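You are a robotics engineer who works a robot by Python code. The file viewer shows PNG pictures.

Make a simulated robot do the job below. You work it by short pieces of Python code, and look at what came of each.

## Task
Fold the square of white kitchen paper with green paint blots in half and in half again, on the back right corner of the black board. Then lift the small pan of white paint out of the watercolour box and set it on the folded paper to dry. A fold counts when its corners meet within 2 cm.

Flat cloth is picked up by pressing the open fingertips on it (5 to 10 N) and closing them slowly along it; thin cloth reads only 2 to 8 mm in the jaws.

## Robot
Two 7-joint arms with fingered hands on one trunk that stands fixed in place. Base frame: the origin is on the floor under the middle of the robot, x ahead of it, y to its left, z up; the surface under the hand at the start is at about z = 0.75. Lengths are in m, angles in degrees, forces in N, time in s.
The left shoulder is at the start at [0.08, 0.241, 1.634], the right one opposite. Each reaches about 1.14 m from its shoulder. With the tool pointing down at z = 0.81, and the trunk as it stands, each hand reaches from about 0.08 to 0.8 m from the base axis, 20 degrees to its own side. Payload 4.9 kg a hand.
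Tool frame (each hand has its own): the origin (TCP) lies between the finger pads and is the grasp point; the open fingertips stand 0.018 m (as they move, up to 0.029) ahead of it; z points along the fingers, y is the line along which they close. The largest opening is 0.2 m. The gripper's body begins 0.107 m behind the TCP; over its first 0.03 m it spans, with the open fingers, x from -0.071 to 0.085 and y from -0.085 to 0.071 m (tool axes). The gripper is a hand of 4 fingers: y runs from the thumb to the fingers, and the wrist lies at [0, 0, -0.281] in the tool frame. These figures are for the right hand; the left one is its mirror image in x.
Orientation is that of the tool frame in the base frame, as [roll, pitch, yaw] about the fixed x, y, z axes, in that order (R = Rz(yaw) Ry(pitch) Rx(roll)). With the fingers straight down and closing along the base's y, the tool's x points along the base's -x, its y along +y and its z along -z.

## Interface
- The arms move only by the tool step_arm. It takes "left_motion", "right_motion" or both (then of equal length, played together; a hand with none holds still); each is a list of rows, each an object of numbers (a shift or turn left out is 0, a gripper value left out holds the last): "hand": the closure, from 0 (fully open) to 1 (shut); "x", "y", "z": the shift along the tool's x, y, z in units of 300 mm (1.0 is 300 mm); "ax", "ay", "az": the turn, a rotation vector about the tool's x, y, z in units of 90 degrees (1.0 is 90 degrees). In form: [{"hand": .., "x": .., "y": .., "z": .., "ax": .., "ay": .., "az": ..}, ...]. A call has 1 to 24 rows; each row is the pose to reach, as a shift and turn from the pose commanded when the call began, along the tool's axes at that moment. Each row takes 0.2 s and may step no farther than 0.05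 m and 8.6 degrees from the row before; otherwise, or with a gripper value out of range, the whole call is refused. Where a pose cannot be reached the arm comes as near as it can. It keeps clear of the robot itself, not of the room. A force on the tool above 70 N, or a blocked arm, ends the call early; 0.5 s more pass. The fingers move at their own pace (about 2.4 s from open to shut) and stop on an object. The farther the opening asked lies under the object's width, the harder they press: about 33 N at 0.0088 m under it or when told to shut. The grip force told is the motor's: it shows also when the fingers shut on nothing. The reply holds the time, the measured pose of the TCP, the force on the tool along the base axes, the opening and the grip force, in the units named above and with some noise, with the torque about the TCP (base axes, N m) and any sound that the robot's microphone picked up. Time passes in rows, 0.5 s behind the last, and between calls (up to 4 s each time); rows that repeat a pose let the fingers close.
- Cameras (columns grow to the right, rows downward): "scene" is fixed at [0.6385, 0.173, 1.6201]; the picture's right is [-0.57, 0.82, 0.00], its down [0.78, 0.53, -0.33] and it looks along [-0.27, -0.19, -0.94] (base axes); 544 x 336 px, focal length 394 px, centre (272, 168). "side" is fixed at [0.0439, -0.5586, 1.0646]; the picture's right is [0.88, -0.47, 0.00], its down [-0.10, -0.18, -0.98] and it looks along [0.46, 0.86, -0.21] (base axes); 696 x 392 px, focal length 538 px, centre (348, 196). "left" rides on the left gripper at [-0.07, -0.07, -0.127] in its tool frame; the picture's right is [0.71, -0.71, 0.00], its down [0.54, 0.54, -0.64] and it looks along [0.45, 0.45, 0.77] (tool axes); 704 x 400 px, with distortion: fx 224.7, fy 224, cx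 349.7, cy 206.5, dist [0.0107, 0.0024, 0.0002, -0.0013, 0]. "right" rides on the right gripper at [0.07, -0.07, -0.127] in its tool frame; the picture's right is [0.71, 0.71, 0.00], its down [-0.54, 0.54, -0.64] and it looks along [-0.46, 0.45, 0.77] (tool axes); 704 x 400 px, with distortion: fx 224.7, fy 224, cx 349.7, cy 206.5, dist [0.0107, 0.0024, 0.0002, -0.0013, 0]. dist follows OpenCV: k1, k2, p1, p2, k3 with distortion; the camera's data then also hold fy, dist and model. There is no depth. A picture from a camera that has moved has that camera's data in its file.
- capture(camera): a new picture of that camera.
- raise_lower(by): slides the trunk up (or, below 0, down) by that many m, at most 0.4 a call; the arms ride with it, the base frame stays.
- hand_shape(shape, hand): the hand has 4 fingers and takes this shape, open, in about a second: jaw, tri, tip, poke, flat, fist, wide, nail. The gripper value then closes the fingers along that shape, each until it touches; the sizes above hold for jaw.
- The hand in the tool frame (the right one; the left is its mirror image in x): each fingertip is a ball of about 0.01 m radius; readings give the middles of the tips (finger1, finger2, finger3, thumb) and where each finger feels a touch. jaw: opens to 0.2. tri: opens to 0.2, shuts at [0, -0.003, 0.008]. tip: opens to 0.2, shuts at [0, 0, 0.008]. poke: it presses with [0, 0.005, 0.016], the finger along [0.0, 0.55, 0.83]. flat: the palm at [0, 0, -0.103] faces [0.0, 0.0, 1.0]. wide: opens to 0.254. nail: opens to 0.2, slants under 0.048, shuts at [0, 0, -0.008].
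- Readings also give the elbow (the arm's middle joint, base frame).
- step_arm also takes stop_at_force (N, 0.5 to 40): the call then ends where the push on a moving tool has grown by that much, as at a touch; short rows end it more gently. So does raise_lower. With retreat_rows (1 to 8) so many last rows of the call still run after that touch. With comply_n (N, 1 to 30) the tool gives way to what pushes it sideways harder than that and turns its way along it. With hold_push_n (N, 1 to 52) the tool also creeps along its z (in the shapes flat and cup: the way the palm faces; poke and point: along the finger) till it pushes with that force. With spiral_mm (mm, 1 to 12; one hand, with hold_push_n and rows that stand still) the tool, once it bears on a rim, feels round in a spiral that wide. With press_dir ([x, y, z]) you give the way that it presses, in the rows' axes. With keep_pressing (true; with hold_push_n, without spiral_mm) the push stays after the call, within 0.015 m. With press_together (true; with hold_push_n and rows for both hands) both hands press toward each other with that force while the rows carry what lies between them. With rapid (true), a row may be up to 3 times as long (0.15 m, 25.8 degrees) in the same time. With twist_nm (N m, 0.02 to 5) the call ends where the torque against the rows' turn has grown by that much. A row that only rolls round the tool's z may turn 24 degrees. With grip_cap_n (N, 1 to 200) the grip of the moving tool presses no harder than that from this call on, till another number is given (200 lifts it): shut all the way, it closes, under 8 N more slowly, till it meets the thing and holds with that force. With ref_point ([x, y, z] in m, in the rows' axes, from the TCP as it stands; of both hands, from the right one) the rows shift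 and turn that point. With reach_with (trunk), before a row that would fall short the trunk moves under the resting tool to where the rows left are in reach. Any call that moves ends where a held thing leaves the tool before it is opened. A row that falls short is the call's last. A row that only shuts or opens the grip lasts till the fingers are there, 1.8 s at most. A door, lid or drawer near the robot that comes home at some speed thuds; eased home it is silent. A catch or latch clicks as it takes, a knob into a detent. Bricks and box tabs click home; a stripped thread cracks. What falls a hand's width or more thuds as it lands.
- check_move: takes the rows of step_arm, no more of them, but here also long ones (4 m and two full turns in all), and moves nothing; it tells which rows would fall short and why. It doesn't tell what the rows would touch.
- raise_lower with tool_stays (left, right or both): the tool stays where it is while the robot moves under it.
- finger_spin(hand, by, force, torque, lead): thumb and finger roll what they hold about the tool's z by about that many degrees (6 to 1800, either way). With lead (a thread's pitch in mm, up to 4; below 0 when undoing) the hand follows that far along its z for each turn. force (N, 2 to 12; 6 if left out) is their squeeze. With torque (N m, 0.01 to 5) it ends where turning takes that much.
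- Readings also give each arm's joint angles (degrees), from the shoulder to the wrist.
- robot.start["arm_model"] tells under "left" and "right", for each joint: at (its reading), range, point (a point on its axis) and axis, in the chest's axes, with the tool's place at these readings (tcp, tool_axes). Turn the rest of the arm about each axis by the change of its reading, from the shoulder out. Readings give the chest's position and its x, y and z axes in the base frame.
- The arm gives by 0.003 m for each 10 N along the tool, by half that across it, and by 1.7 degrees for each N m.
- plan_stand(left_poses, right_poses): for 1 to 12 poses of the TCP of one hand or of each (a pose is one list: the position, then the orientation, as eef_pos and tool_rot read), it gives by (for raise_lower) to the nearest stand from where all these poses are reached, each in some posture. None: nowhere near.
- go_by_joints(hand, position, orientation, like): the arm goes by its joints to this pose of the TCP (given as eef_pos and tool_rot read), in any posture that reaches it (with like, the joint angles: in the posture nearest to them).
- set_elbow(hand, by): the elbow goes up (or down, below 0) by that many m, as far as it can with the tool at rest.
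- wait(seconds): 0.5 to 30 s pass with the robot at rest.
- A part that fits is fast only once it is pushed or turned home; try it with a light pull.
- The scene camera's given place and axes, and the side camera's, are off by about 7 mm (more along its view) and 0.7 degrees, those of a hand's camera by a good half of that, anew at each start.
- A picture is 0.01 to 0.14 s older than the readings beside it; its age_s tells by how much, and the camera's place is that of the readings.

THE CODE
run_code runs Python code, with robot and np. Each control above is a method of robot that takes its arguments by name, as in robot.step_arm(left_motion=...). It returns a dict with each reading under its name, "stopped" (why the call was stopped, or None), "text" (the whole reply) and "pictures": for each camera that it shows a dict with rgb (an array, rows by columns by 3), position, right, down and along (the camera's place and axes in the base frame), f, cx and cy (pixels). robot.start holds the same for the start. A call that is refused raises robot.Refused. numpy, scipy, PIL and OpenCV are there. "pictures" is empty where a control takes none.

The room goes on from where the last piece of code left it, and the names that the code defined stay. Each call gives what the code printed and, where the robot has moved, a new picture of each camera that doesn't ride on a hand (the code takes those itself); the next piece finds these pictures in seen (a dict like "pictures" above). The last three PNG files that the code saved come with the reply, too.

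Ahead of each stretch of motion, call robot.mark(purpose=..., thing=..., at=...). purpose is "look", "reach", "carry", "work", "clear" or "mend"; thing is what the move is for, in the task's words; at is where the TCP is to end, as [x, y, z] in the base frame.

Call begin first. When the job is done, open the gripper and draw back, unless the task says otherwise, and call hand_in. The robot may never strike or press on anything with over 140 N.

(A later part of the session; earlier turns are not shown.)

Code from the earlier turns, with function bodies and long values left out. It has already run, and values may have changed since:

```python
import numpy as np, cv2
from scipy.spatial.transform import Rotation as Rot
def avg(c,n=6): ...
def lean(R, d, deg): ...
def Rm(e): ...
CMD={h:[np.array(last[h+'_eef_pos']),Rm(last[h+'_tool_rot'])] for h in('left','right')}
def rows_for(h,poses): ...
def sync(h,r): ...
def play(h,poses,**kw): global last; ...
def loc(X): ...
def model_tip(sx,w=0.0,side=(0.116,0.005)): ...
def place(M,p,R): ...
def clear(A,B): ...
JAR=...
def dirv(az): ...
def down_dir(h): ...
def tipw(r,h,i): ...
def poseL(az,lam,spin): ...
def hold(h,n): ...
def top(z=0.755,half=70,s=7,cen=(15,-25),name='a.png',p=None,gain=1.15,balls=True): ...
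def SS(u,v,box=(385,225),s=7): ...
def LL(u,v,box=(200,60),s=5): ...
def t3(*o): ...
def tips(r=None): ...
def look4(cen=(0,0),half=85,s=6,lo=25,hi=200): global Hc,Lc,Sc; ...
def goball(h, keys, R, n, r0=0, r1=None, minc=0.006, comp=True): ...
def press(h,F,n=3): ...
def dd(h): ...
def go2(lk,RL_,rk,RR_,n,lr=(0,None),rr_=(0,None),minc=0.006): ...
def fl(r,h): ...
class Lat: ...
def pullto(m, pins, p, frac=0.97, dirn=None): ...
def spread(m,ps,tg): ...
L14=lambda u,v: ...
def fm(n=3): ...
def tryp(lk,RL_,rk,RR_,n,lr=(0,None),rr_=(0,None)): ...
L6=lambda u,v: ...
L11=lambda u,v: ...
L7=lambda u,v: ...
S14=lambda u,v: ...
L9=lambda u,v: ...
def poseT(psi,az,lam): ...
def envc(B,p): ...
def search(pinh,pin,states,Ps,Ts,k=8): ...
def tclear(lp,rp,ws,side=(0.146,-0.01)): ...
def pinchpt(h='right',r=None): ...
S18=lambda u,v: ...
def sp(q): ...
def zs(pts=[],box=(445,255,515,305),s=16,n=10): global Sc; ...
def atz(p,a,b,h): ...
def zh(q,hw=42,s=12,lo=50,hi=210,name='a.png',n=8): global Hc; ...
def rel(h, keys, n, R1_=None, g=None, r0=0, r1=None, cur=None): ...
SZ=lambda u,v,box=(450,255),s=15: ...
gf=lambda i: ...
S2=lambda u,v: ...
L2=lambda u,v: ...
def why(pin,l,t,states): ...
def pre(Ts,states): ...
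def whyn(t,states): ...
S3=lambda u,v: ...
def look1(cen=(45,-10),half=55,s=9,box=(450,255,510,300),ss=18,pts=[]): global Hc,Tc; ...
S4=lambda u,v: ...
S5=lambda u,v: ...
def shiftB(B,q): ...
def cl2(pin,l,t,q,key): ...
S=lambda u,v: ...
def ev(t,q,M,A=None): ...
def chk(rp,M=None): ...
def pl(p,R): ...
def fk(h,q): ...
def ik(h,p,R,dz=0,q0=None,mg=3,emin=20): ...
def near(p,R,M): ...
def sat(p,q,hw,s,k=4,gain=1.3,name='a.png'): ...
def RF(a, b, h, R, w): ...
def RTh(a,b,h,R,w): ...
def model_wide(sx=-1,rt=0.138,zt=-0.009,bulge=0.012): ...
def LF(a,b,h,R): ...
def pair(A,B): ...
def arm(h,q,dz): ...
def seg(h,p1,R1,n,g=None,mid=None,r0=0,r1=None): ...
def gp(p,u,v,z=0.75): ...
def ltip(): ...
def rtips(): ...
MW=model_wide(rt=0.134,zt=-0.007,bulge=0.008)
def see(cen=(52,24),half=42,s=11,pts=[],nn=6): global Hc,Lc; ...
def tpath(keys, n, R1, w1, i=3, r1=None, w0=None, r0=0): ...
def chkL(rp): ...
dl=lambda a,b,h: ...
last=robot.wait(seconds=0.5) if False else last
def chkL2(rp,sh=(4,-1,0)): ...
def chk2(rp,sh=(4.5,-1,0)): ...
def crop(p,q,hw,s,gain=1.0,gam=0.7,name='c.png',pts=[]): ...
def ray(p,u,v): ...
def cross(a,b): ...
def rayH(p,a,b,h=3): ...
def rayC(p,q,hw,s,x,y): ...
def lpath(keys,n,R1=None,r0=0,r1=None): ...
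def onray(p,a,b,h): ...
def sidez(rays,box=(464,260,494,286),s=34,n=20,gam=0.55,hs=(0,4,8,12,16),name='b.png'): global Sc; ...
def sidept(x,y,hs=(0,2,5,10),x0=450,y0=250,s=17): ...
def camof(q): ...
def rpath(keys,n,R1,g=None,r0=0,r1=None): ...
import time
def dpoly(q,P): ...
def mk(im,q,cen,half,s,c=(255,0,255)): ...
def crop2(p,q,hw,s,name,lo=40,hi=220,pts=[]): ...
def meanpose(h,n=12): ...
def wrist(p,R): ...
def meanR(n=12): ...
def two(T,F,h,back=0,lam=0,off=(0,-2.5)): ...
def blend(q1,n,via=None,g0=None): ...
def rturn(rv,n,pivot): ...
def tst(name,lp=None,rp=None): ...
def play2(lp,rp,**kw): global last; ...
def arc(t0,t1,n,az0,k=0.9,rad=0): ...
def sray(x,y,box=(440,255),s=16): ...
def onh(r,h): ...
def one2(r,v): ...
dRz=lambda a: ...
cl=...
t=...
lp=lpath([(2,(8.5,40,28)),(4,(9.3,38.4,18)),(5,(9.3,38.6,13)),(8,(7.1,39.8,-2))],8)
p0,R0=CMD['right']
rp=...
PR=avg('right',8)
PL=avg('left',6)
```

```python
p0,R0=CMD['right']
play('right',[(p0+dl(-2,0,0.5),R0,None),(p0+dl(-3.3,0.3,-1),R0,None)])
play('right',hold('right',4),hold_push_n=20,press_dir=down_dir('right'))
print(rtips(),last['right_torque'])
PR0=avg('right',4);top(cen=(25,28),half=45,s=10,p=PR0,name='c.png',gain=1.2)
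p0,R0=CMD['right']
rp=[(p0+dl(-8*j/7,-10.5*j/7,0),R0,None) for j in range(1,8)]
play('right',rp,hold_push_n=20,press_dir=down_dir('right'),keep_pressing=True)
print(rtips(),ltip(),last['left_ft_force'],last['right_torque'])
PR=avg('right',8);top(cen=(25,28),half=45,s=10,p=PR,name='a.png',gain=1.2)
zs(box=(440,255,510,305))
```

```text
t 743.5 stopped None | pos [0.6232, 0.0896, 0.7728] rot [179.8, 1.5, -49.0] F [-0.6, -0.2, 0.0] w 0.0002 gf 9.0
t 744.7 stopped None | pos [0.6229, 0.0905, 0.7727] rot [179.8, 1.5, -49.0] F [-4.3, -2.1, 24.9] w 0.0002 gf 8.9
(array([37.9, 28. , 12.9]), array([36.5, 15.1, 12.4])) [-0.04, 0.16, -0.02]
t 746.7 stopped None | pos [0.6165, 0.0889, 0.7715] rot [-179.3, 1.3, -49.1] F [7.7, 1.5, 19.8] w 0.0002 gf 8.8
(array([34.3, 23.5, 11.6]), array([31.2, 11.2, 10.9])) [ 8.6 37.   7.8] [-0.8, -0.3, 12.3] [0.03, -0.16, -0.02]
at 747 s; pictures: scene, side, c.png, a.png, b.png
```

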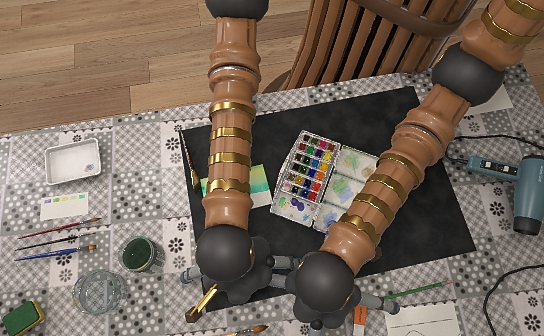

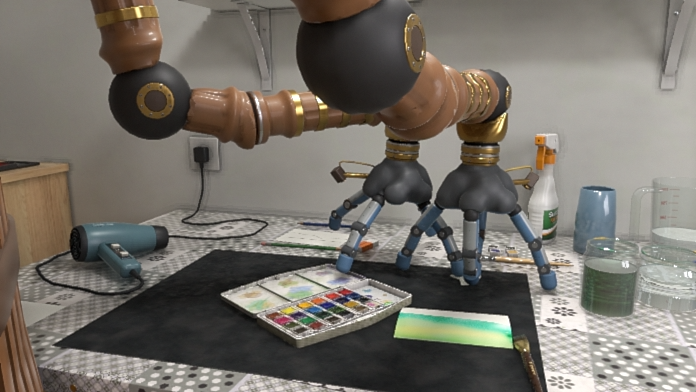

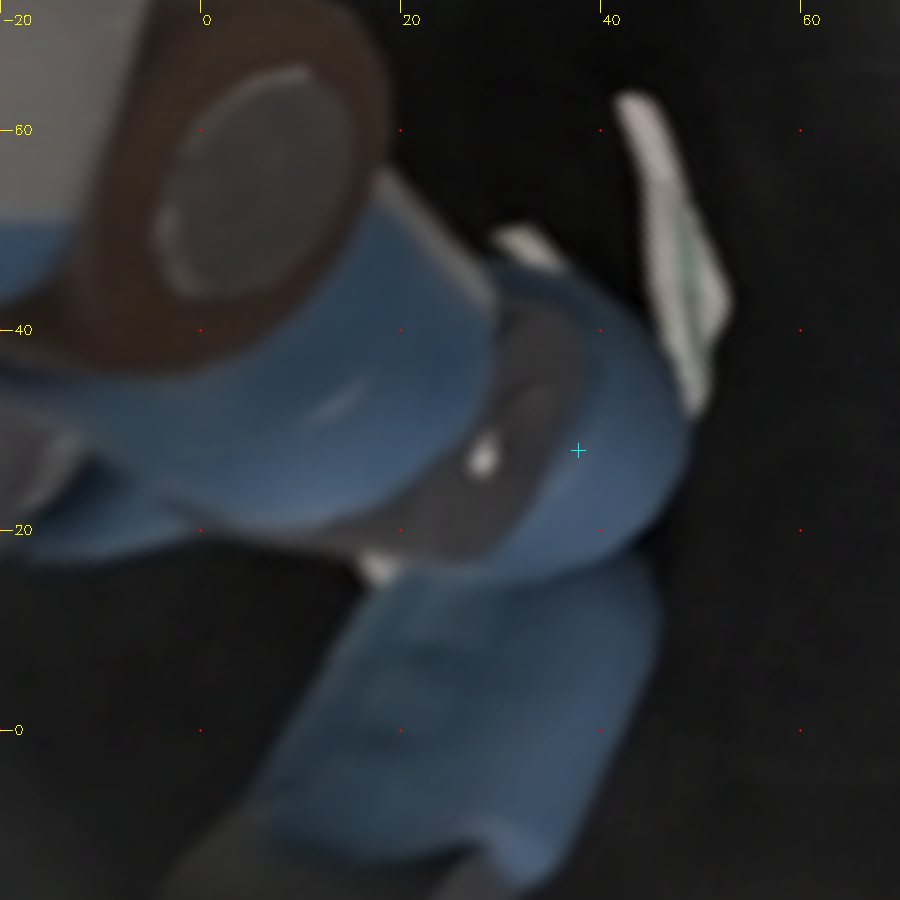

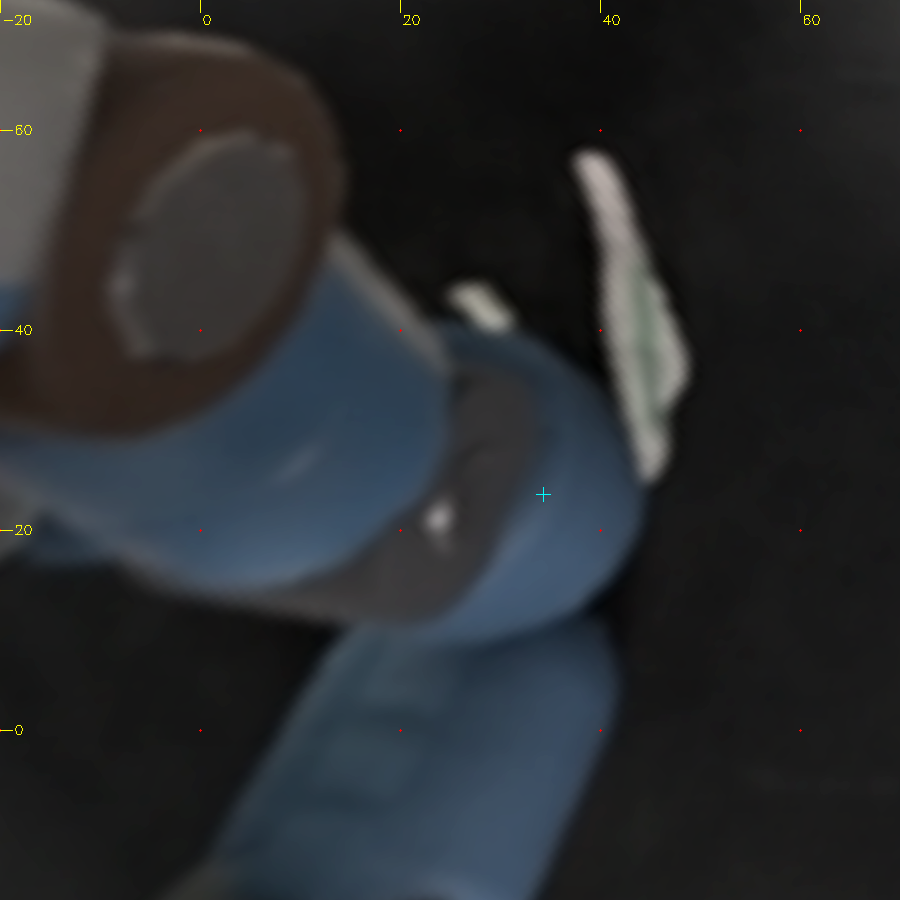

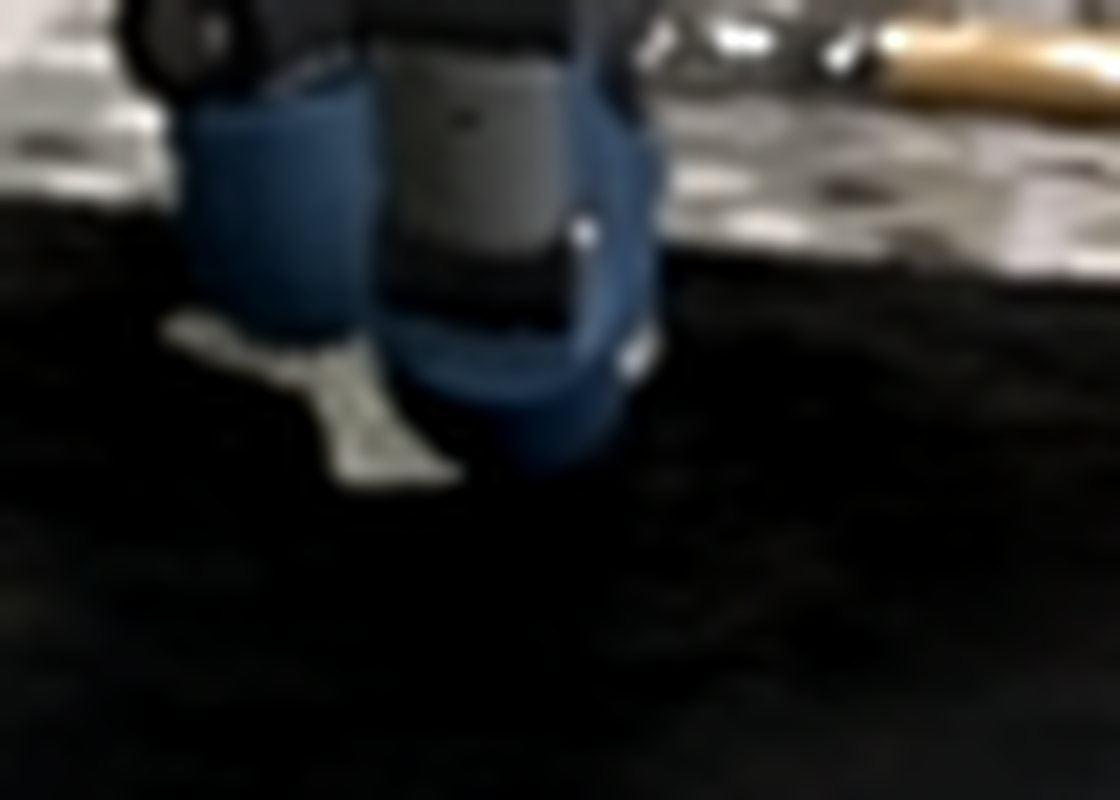

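```python
p0,R0=CMD['right']
rp=[(p0+dl(-11.5*j/9,-12.5*j/9,0),R0,None) for j in range(1,10)]
print(chk2(rp,(5,0,0)));tst('r',None,rp)
play('right',rp,hold_push_n=20,press_dir=down_dir('right'),keep_pressing=True)
print(rtips(),ltip(),last['left_ft_force'],last['right_torque'])
PR=avg('right',8);top(cen=(20,20),half=45,s=10,p=PR,name='a.png',gain=1.2)
PL=avg('left',6);top(cen=(20,25),half=45,s=10,p=PL,name='c.png',gain=1.3)
zs(box=(440,255,510,305))
```

```text
[(2, 18), (1, 17), (0, 17), (-1, 16), (-1, 16), (-2, 16), (-3, 16), (-4, 16), (-4, 16)]
r | ['every row is in reach']
t 749.2 stopped None | pos [0.5993, 0.0869, 0.7721] rot [-179.3, 1.3, -49.1] F [9.5, 1.4, 20.6] w 0.0002 gf 9.3
(array([22.3, 11.1, 12.2]), array([19.1, -1.3, 11.5])) [ 9.6 35.3  8. ] [-2.4, 1.1, 11.4] [0.09, -0.2, -0.01]
at 750 s; pictures: scene, side, a.png, c.png, b.png
```

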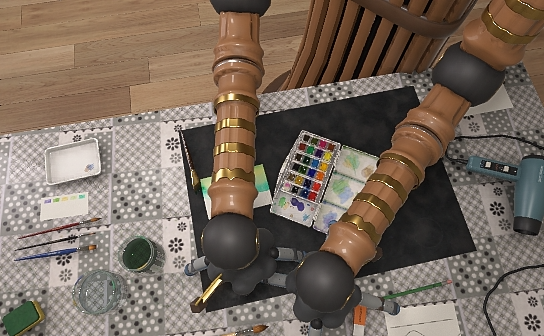

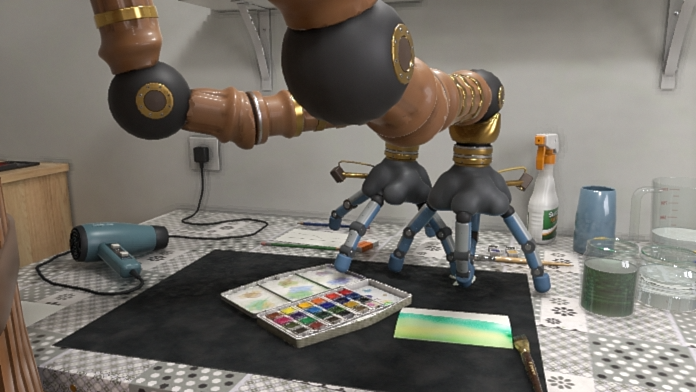

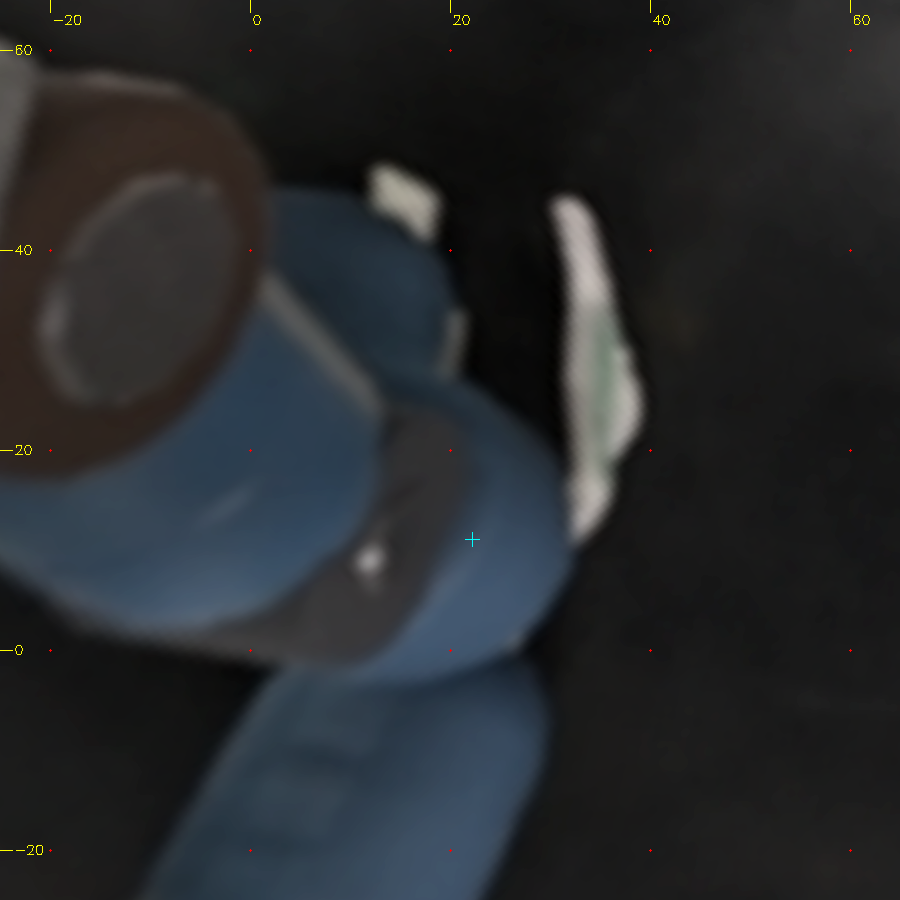

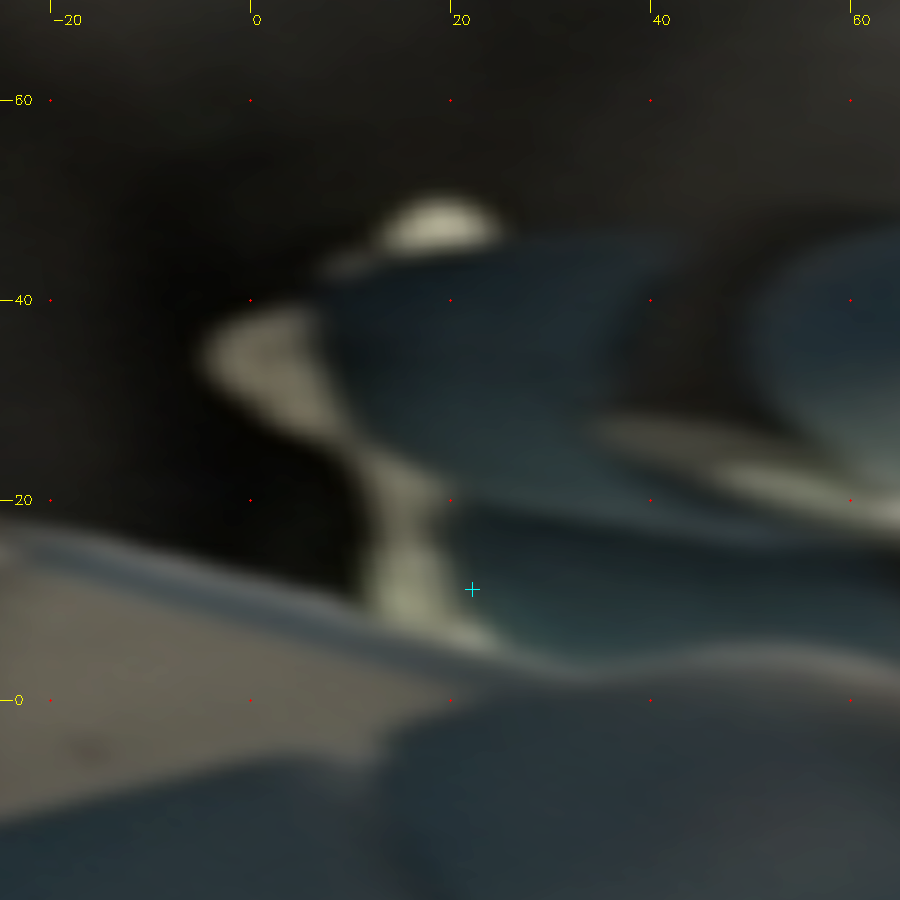

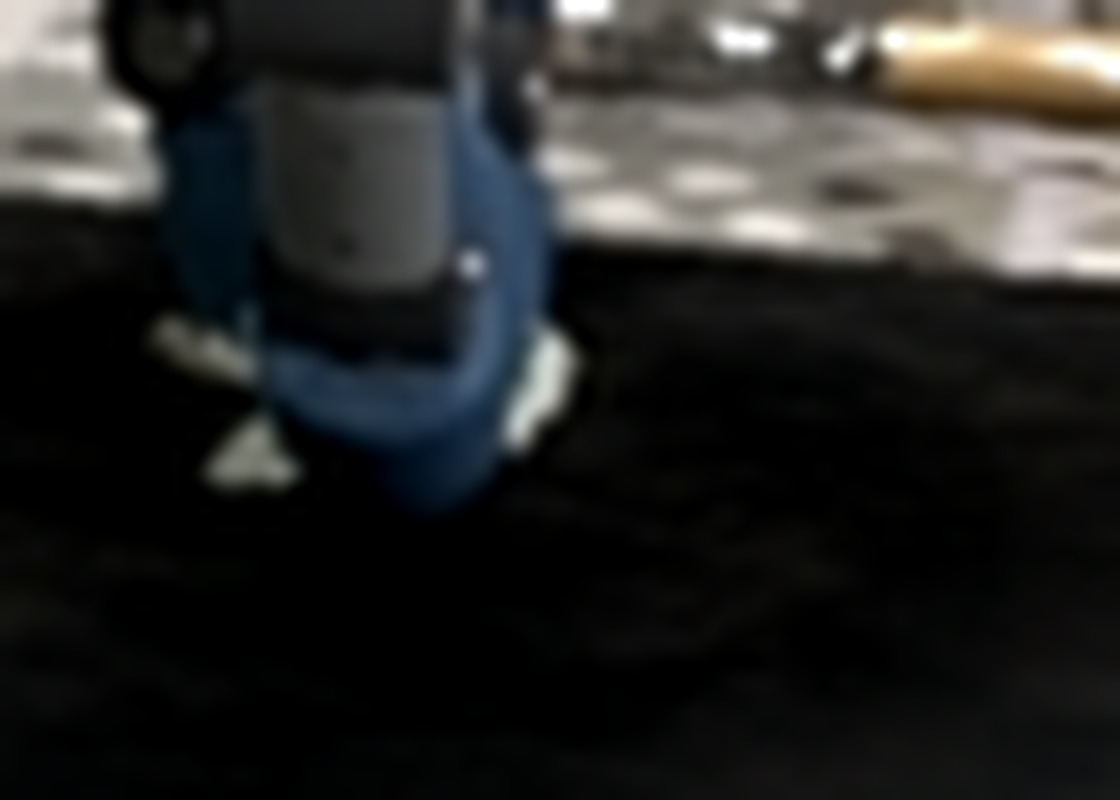

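```python
p0,R0=CMD['right']
rp=[(p0+dl(2.5,3,4),R0,None),(p0+dl(5,5,9),R0,None),(p0+dl(6,5,18),R0,None),(p0+dl(8,1,30),R0,None),(p0+dl(12,-10,38),R0,None),(p0+dl(16,-22,40),R0,None),(p0+dl(18,-30,40),R0,None)]
print(chk2(rp,(5,0,0)));tst('r',None,rp)
robot.mark(purpose='work',thing='kitchen paper',at=[float(x) for x in rp[-1][0]])
play('right',rp)
print(rtips(),ltip(),last['left_ft_force'])
PR=avg('right',8);top(cen=(20,22),half=45,s=10,p=PR,name='a.png',gain=1.2)
PL=avg('left',6);top(cen=(20,22),half=45,s=10,p=PL,name='c.png',gain=1.3)
zs(box=(440,255,510,305));print(loc(np.array(PR['position'])))
```

```text
[(-3, 17), (-1, 17), (2, 17), (10, 11), (16, 2), (19, -5), (23, -8)]
r | ['every row is in reach']
t 751.4 stopped None | pos [0.588, 0.0499, 0.8018] rot [180.0, 1.6, -49.1] F [-0.2, 0.4, 0.1] w 0.0002 gf 9.1
(array([ 36.9, -24.8,  41.8]), array([ 33.7, -38.2,  41. ])) [ 8.  35.3  7.8] [-3.8, 0.4, 12.2]
[120.2714  24.7163 174.6   ]
at 751 s; pictures: scene, side, a.png, c.png, b.png
```

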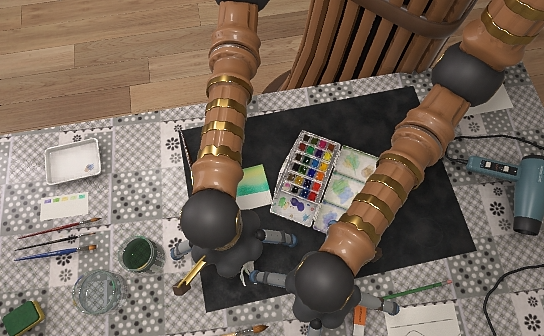

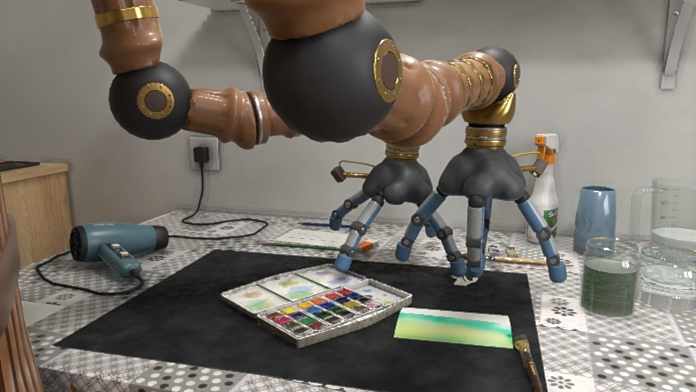

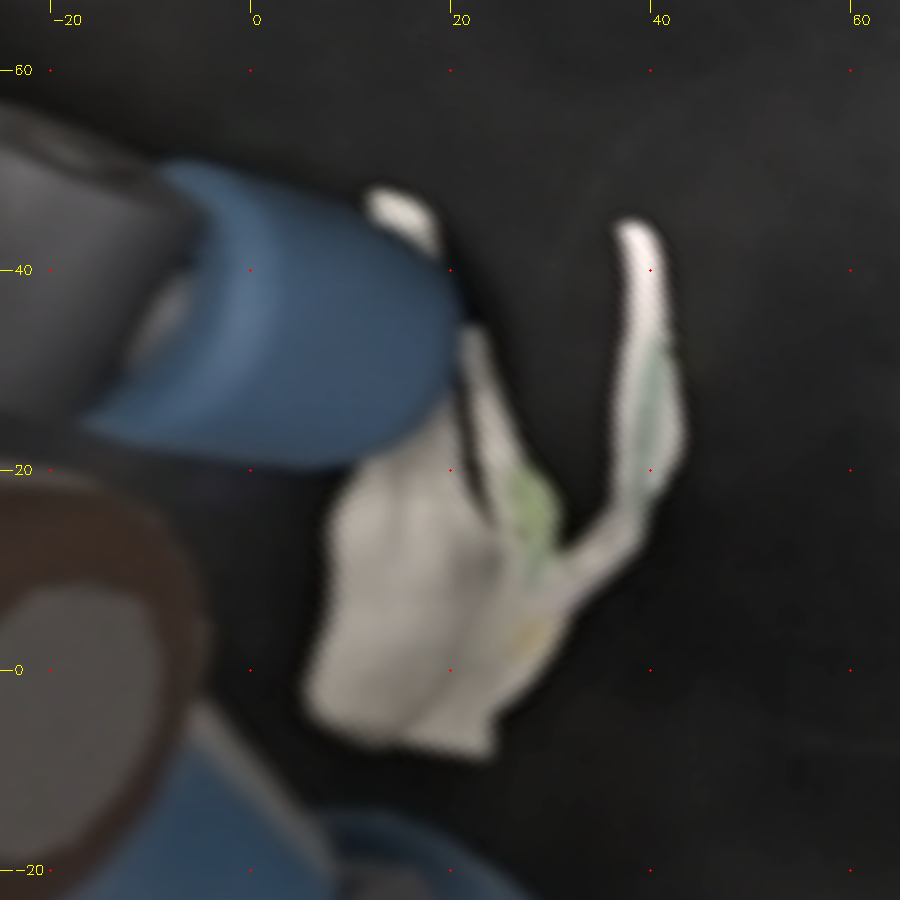

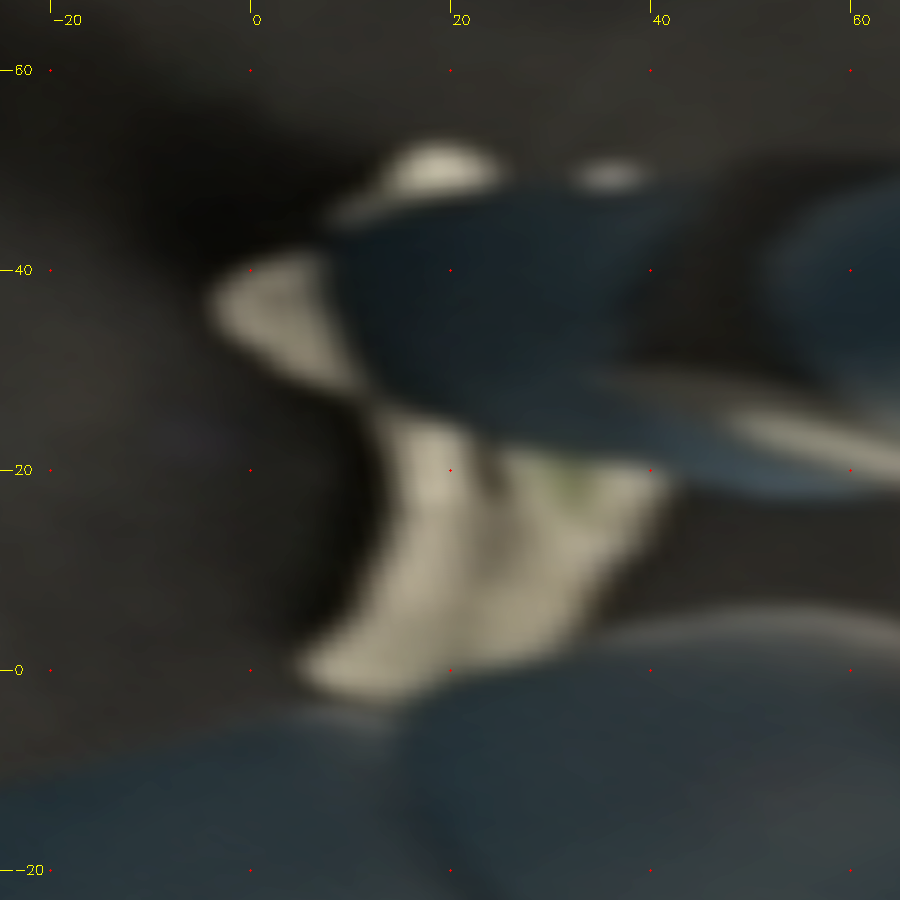

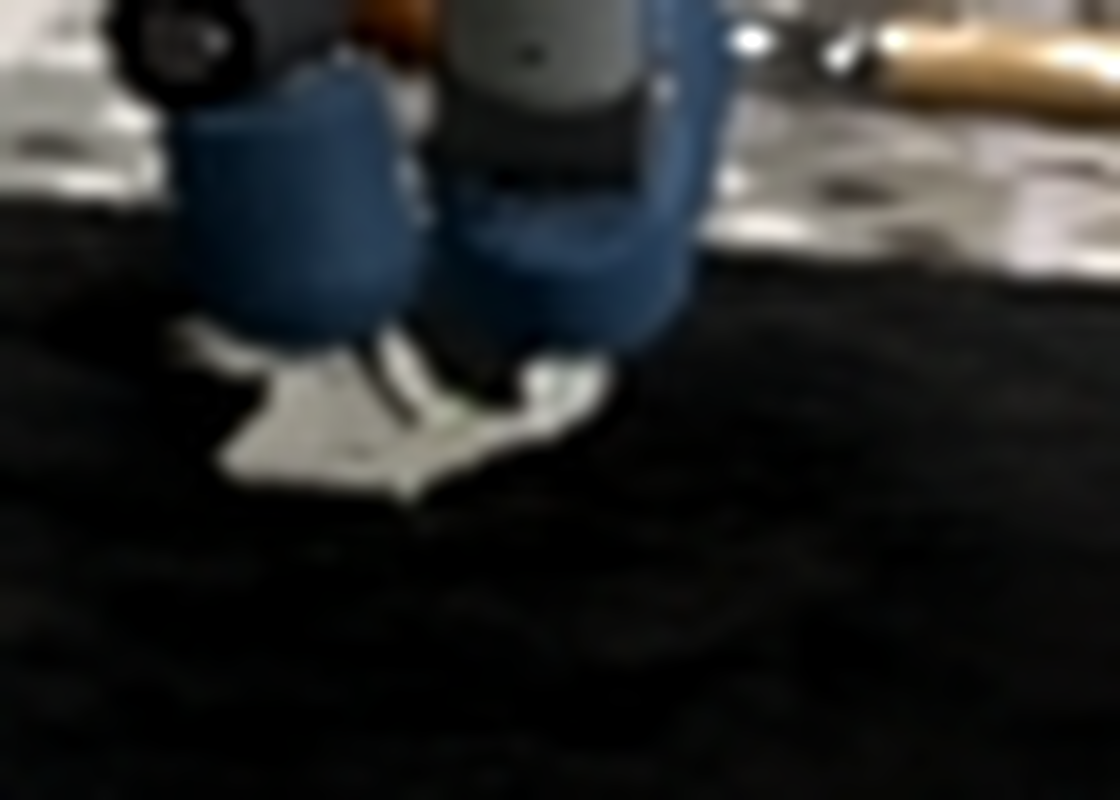

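```python
sync('right',last)
q=two((8,2),(31,2),44,1,off=(0,0))
rp=blend(q,16,via=[(6,CMD['right'][0]+dl(-6,14,6)),(12,q[0]+dl(6,-4,2))])
lp=lpath([(2,(5.5,40.5,14)),(4,(3,42,34)),(8,(-35,55,52)),(12,(-55,25,55)),(16,(-55,-15,50))],16,poseL(195,-9,0),r0=7,r1=16)
cl=[(round(clear(place(MW,a[0]+dl(4,0,0),a[1]),Bq)*1000),round(clear(Bq,JAR)*1000)) for a,b in zip(lp,rp) for Bq in [place(model_tip(1,0.2*(1-b[2]),(0.146,-0.012)),b[0],b[1])]];print(cl)
t=robot.check_move(left_motion=rows_for('left',lp),right_motion=rows_for('right',rp))['text'];print(t[:300]);print(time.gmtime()[3:5])
```

```text
[(24, -8), (30, 4), (25, 21), (18, 39), (17, 59), (22, 81), (28, 101), (29, 104), (27, 101), (24, 100), (22, 100), (21, 102), (19, 104), (17, 108), (16, 111), (17, 113)]
every row is in reach
left fingertips at the last pose, as now bent (base frame): [[0.347, 0.051, 0.824], [0.528, 0.119, 0.801], [0.461, 0.3, 0.824], [0.281, 0.231, 0.85]]
right fingertips at the last pose, as now bent (base frame): [[0.669, 0.175, 0.796], [0.602, 0.08, 0.796], [0.523, -0.005, 0.8],
(15, 3)
at 751 s; pictures: scene, side
```

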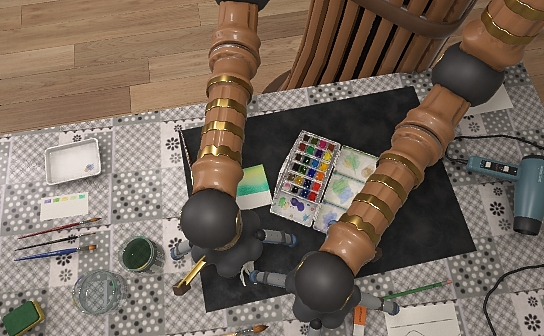

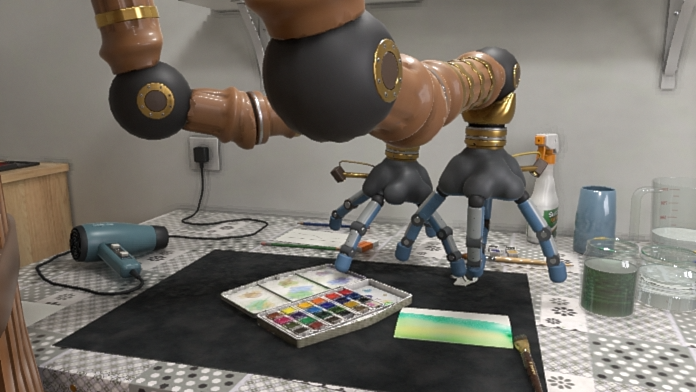

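```python
robot.mark(purpose='work',thing='kitchen paper',at=[float(x) for x in rp[-1][0]])
play2(lp,rp)
print(rtips(),ltip())
PR=avg('right',8);top(cen=(20,28),half=45,s=10,p=PR,name='a.png',gain=1.2)
PL=avg('left',8);top(cen=(20,28),half=45,s=10,p=PL,name='c.png',gain=1.2)
zs(box=(440,255,510,305));print(loc(np.array(PR['position'])),loc(np.array(PL['position'])))
```

```text
t 755.1 stopped None | pos [0.4026, 0.1756, 0.8145] rot [-170.4, -0.2, 65.6] F [0.3, -0.2, -0.1] w 0.2533 gf 0.0
t 755.1 stopped None | pos [0.5958, 0.0865, 0.8042] rot [179.9, 1.1, 50.8] F [1.0, 1.4, -0.5] w 0.0002 gf 8.7
(array([13. ,  3.2, 44.2]), array([26.8,  2.3, 43.4])) [-54.7 -15.1  48.3]
[-48.616   73.5444 177.    ] [-214.1704 -129.4361  198.8   ]
at 755 s; pictures: scene, side, a.png, c.png, b.png
```

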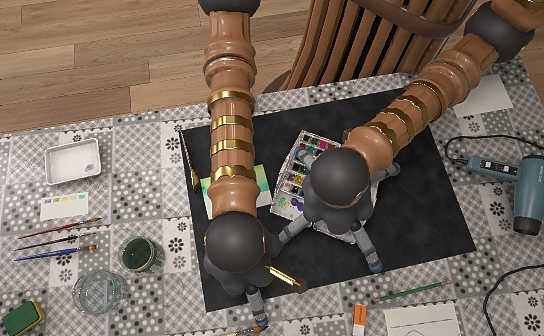

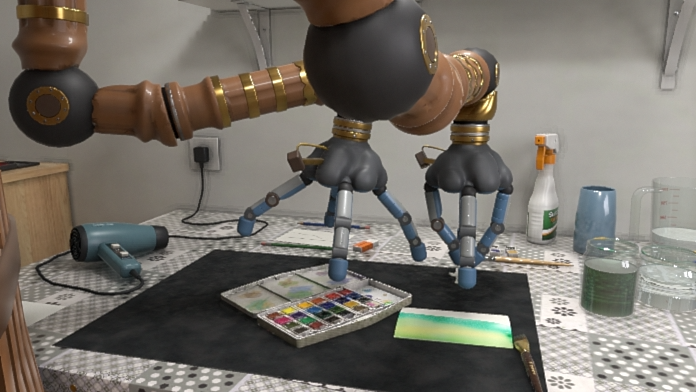

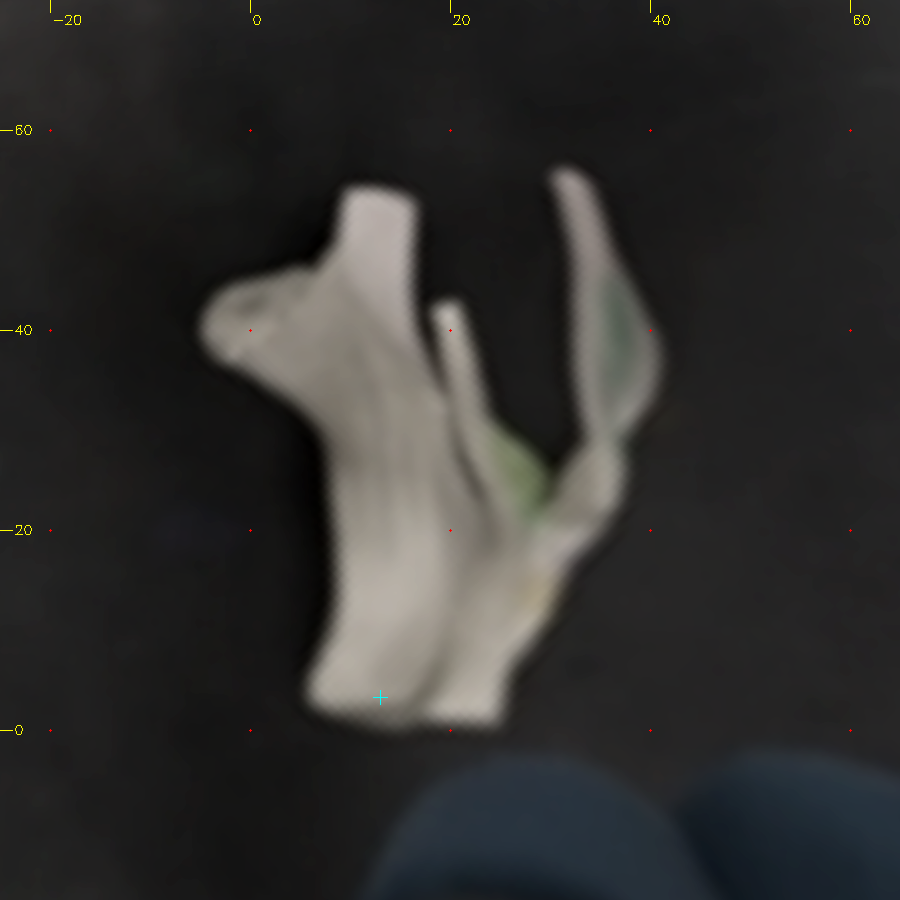

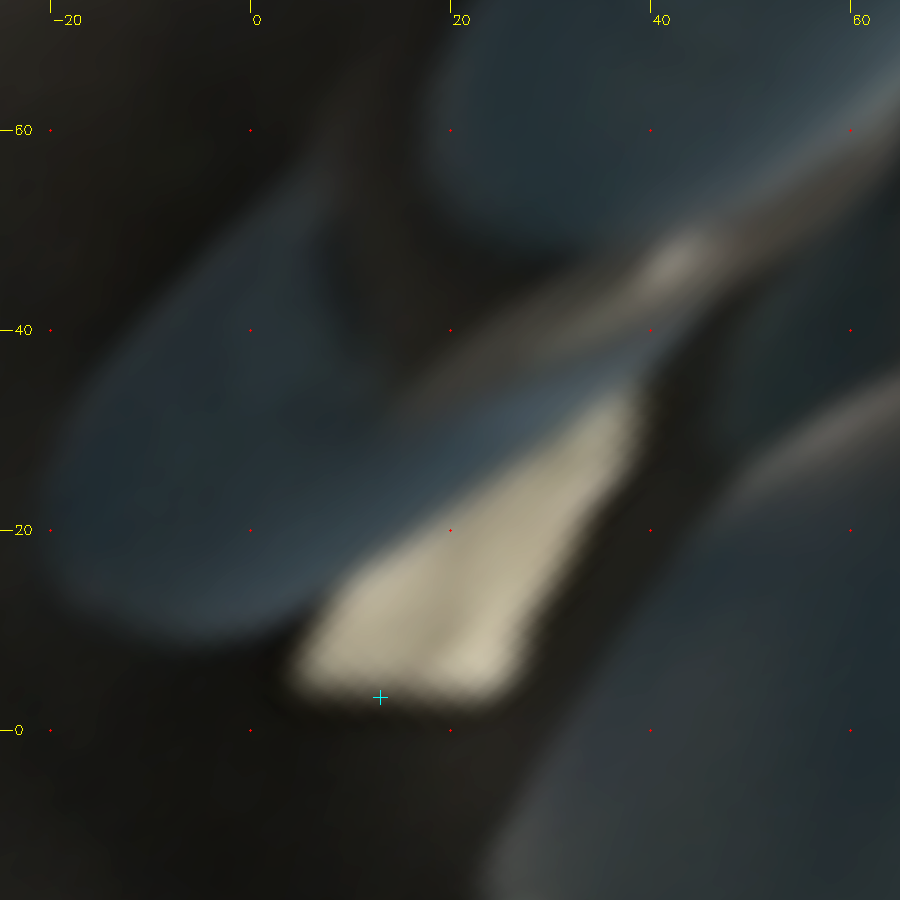

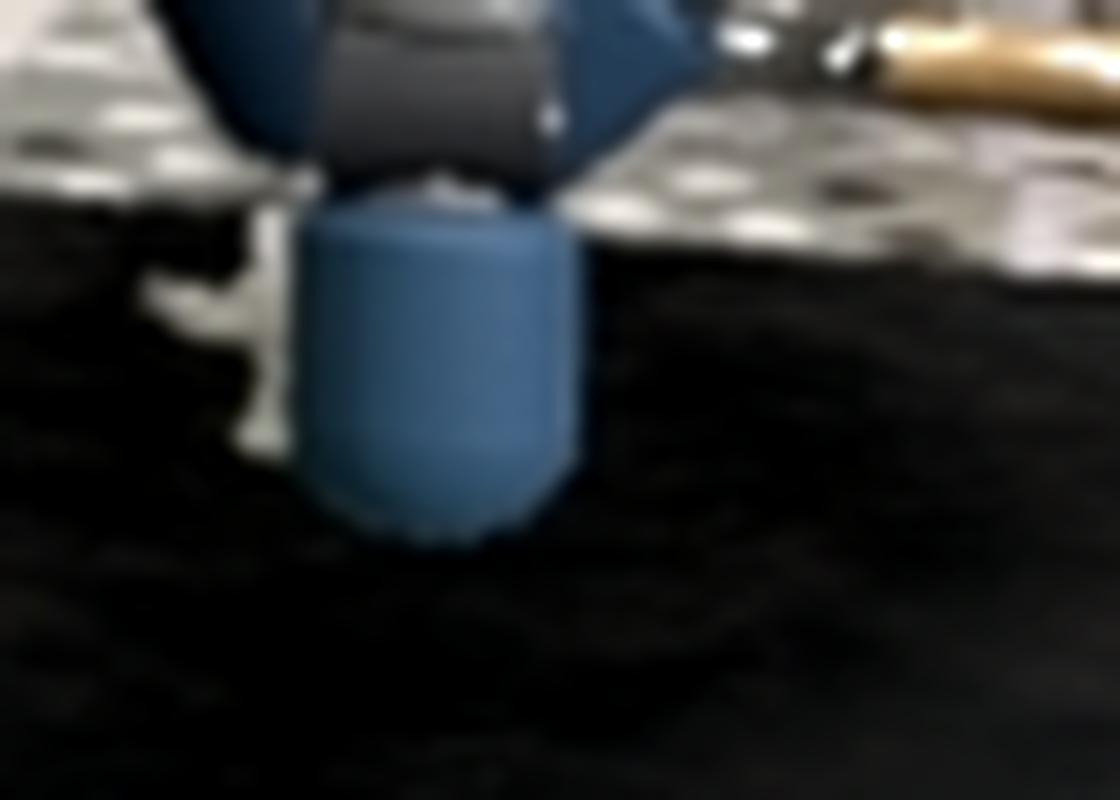

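```python
sync('right',last)
m=(loc(tipw(last,'right',3))+loc(tipw(last,'right',1)))/2;print(m)
p0,R0=CMD['right'];R1=lean(poseT(2,2,0),dirv(92),1)
def mid(a,b,h): return p0+dl(a-m[0],b-m[1],h-m[2])
rp=[(mid(15,16,41),R1,None),(mid(9,32,35),R1,None),(mid(6.9,39.5,27),R1,None),(mid(6.7,40.6,21),R1,None)]
print(chk2(rp,(4,0,0)));tst('r',None,rp+[(mid(-5,40,10),R1,None)])
robot.mark(purpose='work',thing='kitchen paper',at=[float(x) for x in rp[-1][0]])
play('right',rp)
print(rtips())
PR=avg('right',8);top(cen=(12,35),half=45,s=10,p=PR,name='a.png',gain=1.4)
PL=avg('left',8);top(cen=(12,35),half=45,s=10,p=PL,name='c.png',gain=1.2)
zs(box=(435,255,505,305));print(loc(np.array(PR['position'])))
```

```text
[19.9445  2.7727 43.8048]
[(21, 125), (30, 137), (34, 141), (35, 141)]
r | ['every row is in reach']
t 756.3 stopped None | pos [0.6102, 0.1232, 0.7798] rot [179.9, 1.4, 52.8] F [-0.1, -0.3, -0.5] w 0.0002 gf 9.1
(array([ 0.9, 40.5, 19.8]), array([14.7, 40.1, 19. ]))
[-64.224  110.2693 153.    ]
at 756 s; pictures: scene, side, a.png, c.png, b.png
```

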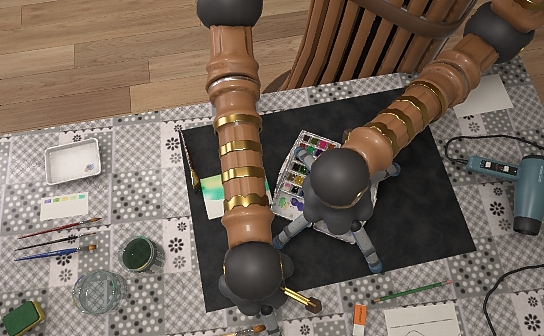

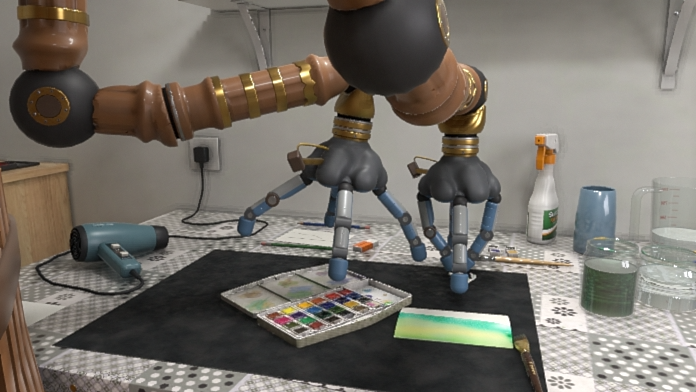

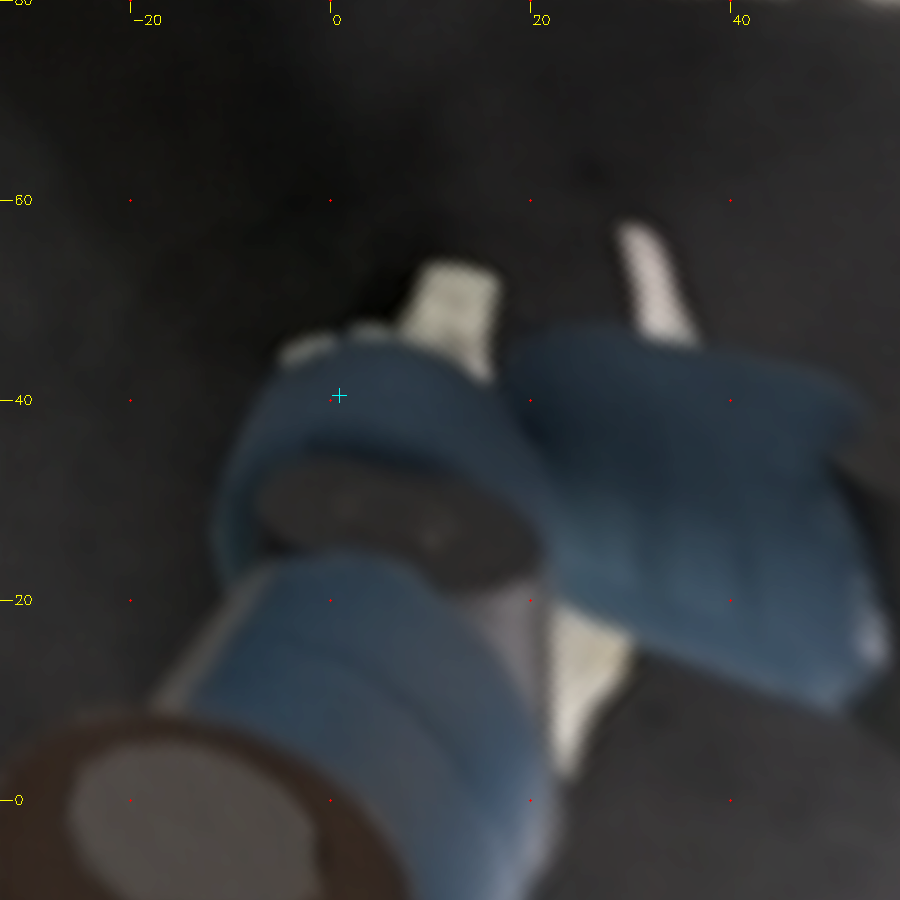

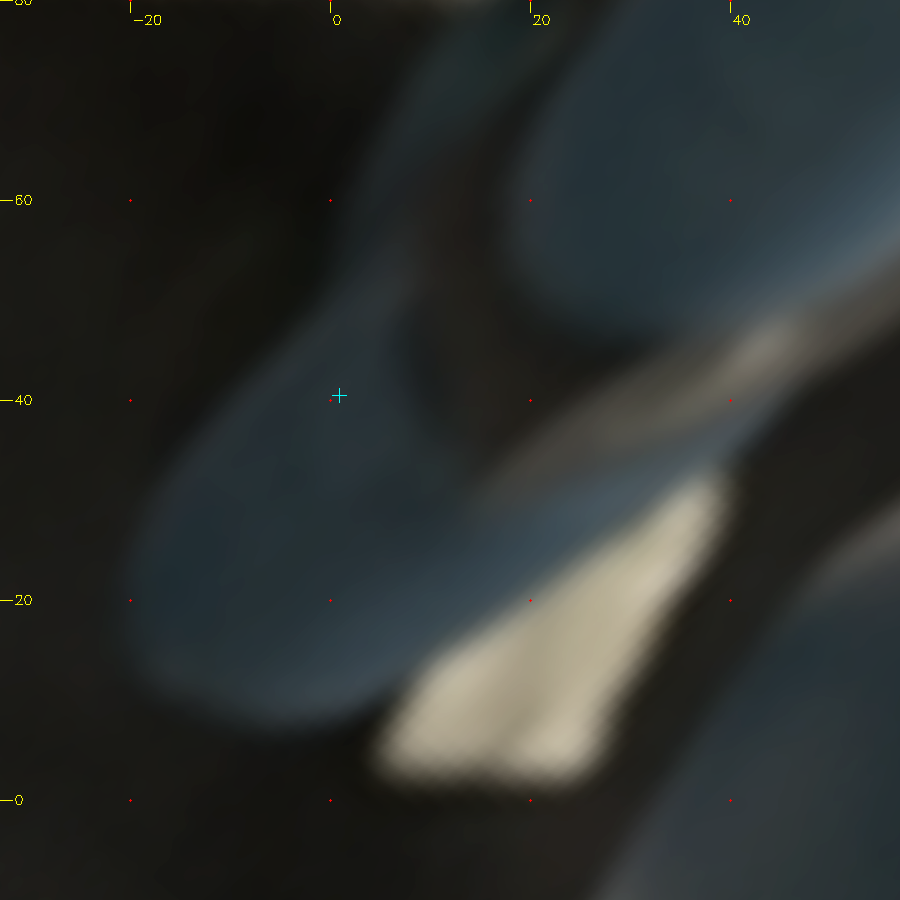

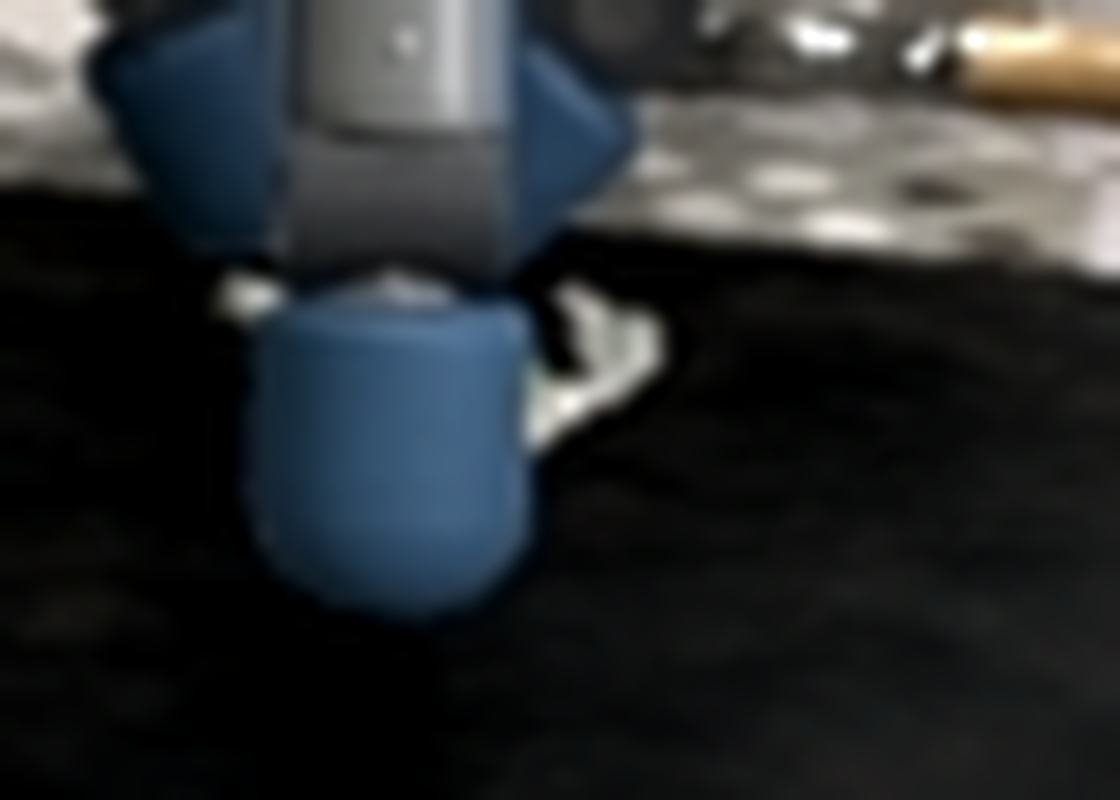

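```python
p0,R0=CMD['right']
play('right',[(p0+dl(-1.3,0,-2.5),R0,None),(p0+dl(-2,0,-6),R0,None)])
play('right',hold('right',5),hold_push_n=24,press_dir=down_dir('right'))
print(rtips(),last['right_torque'])
PR0=avg('right',4);top(cen=(8,35),half=45,s=10,p=PR0,name='c.png',gain=1.4)
p0,R0=CMD['right'];d2=np.array([np.cos(np.radians(2)),np.sin(np.radians(2))])
rp=[]
for w,sh in ((0.003,3),(0.005,4.5),(0.007,5.5),(0.009,6.5),(0.009,6.5)):
    rp.append((p0+dl(-sh*d2[0],-sh*d2[1],0),R0,1-w/0.2))
play('right',rp,hold_push_n=24,press_dir=down_dir('right'),grip_cap_n=40)
print(rtips(),last['right_torque'])
PR=avg('right',8);top(cen=(8,35),half=45,s=10,p=PR,name='a.png',gain=1.4)
zs(box=(430,255,500,305))
```

```text
t 757.2 stopped None | pos [0.6078, 0.1249, 0.7748] rot [179.9, 1.4, 52.8] F [0.0, -0.1, 0.5] w 0.0002 gf 9.1
t 758.3 stopped None | pos [0.6095, 0.1248, 0.7709] rot [179.9, 1.0, 52.8] F [-4.2, -2.3, 24.1] w 0.0002 gf 8.8
(array([-0.2, 41.3, 10.3]), array([13.4, 42. , 12.5])) [-0.04, 0.07, -0.03]
t 759.8 stopped None | pos [0.6064, 0.1289, 0.768] rot [179.6, 0.9, 52.8] F [1.3, -2.3, 19.2] w 0.0131 gf 13.8
(array([-10.4,  41.9,  10.8]), array([ 9.8, 43. , 10.5])) [-0.02, 0.02, -0.06]
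at 760 s; pictures: scene, side, c.png, a.png, b.png
```

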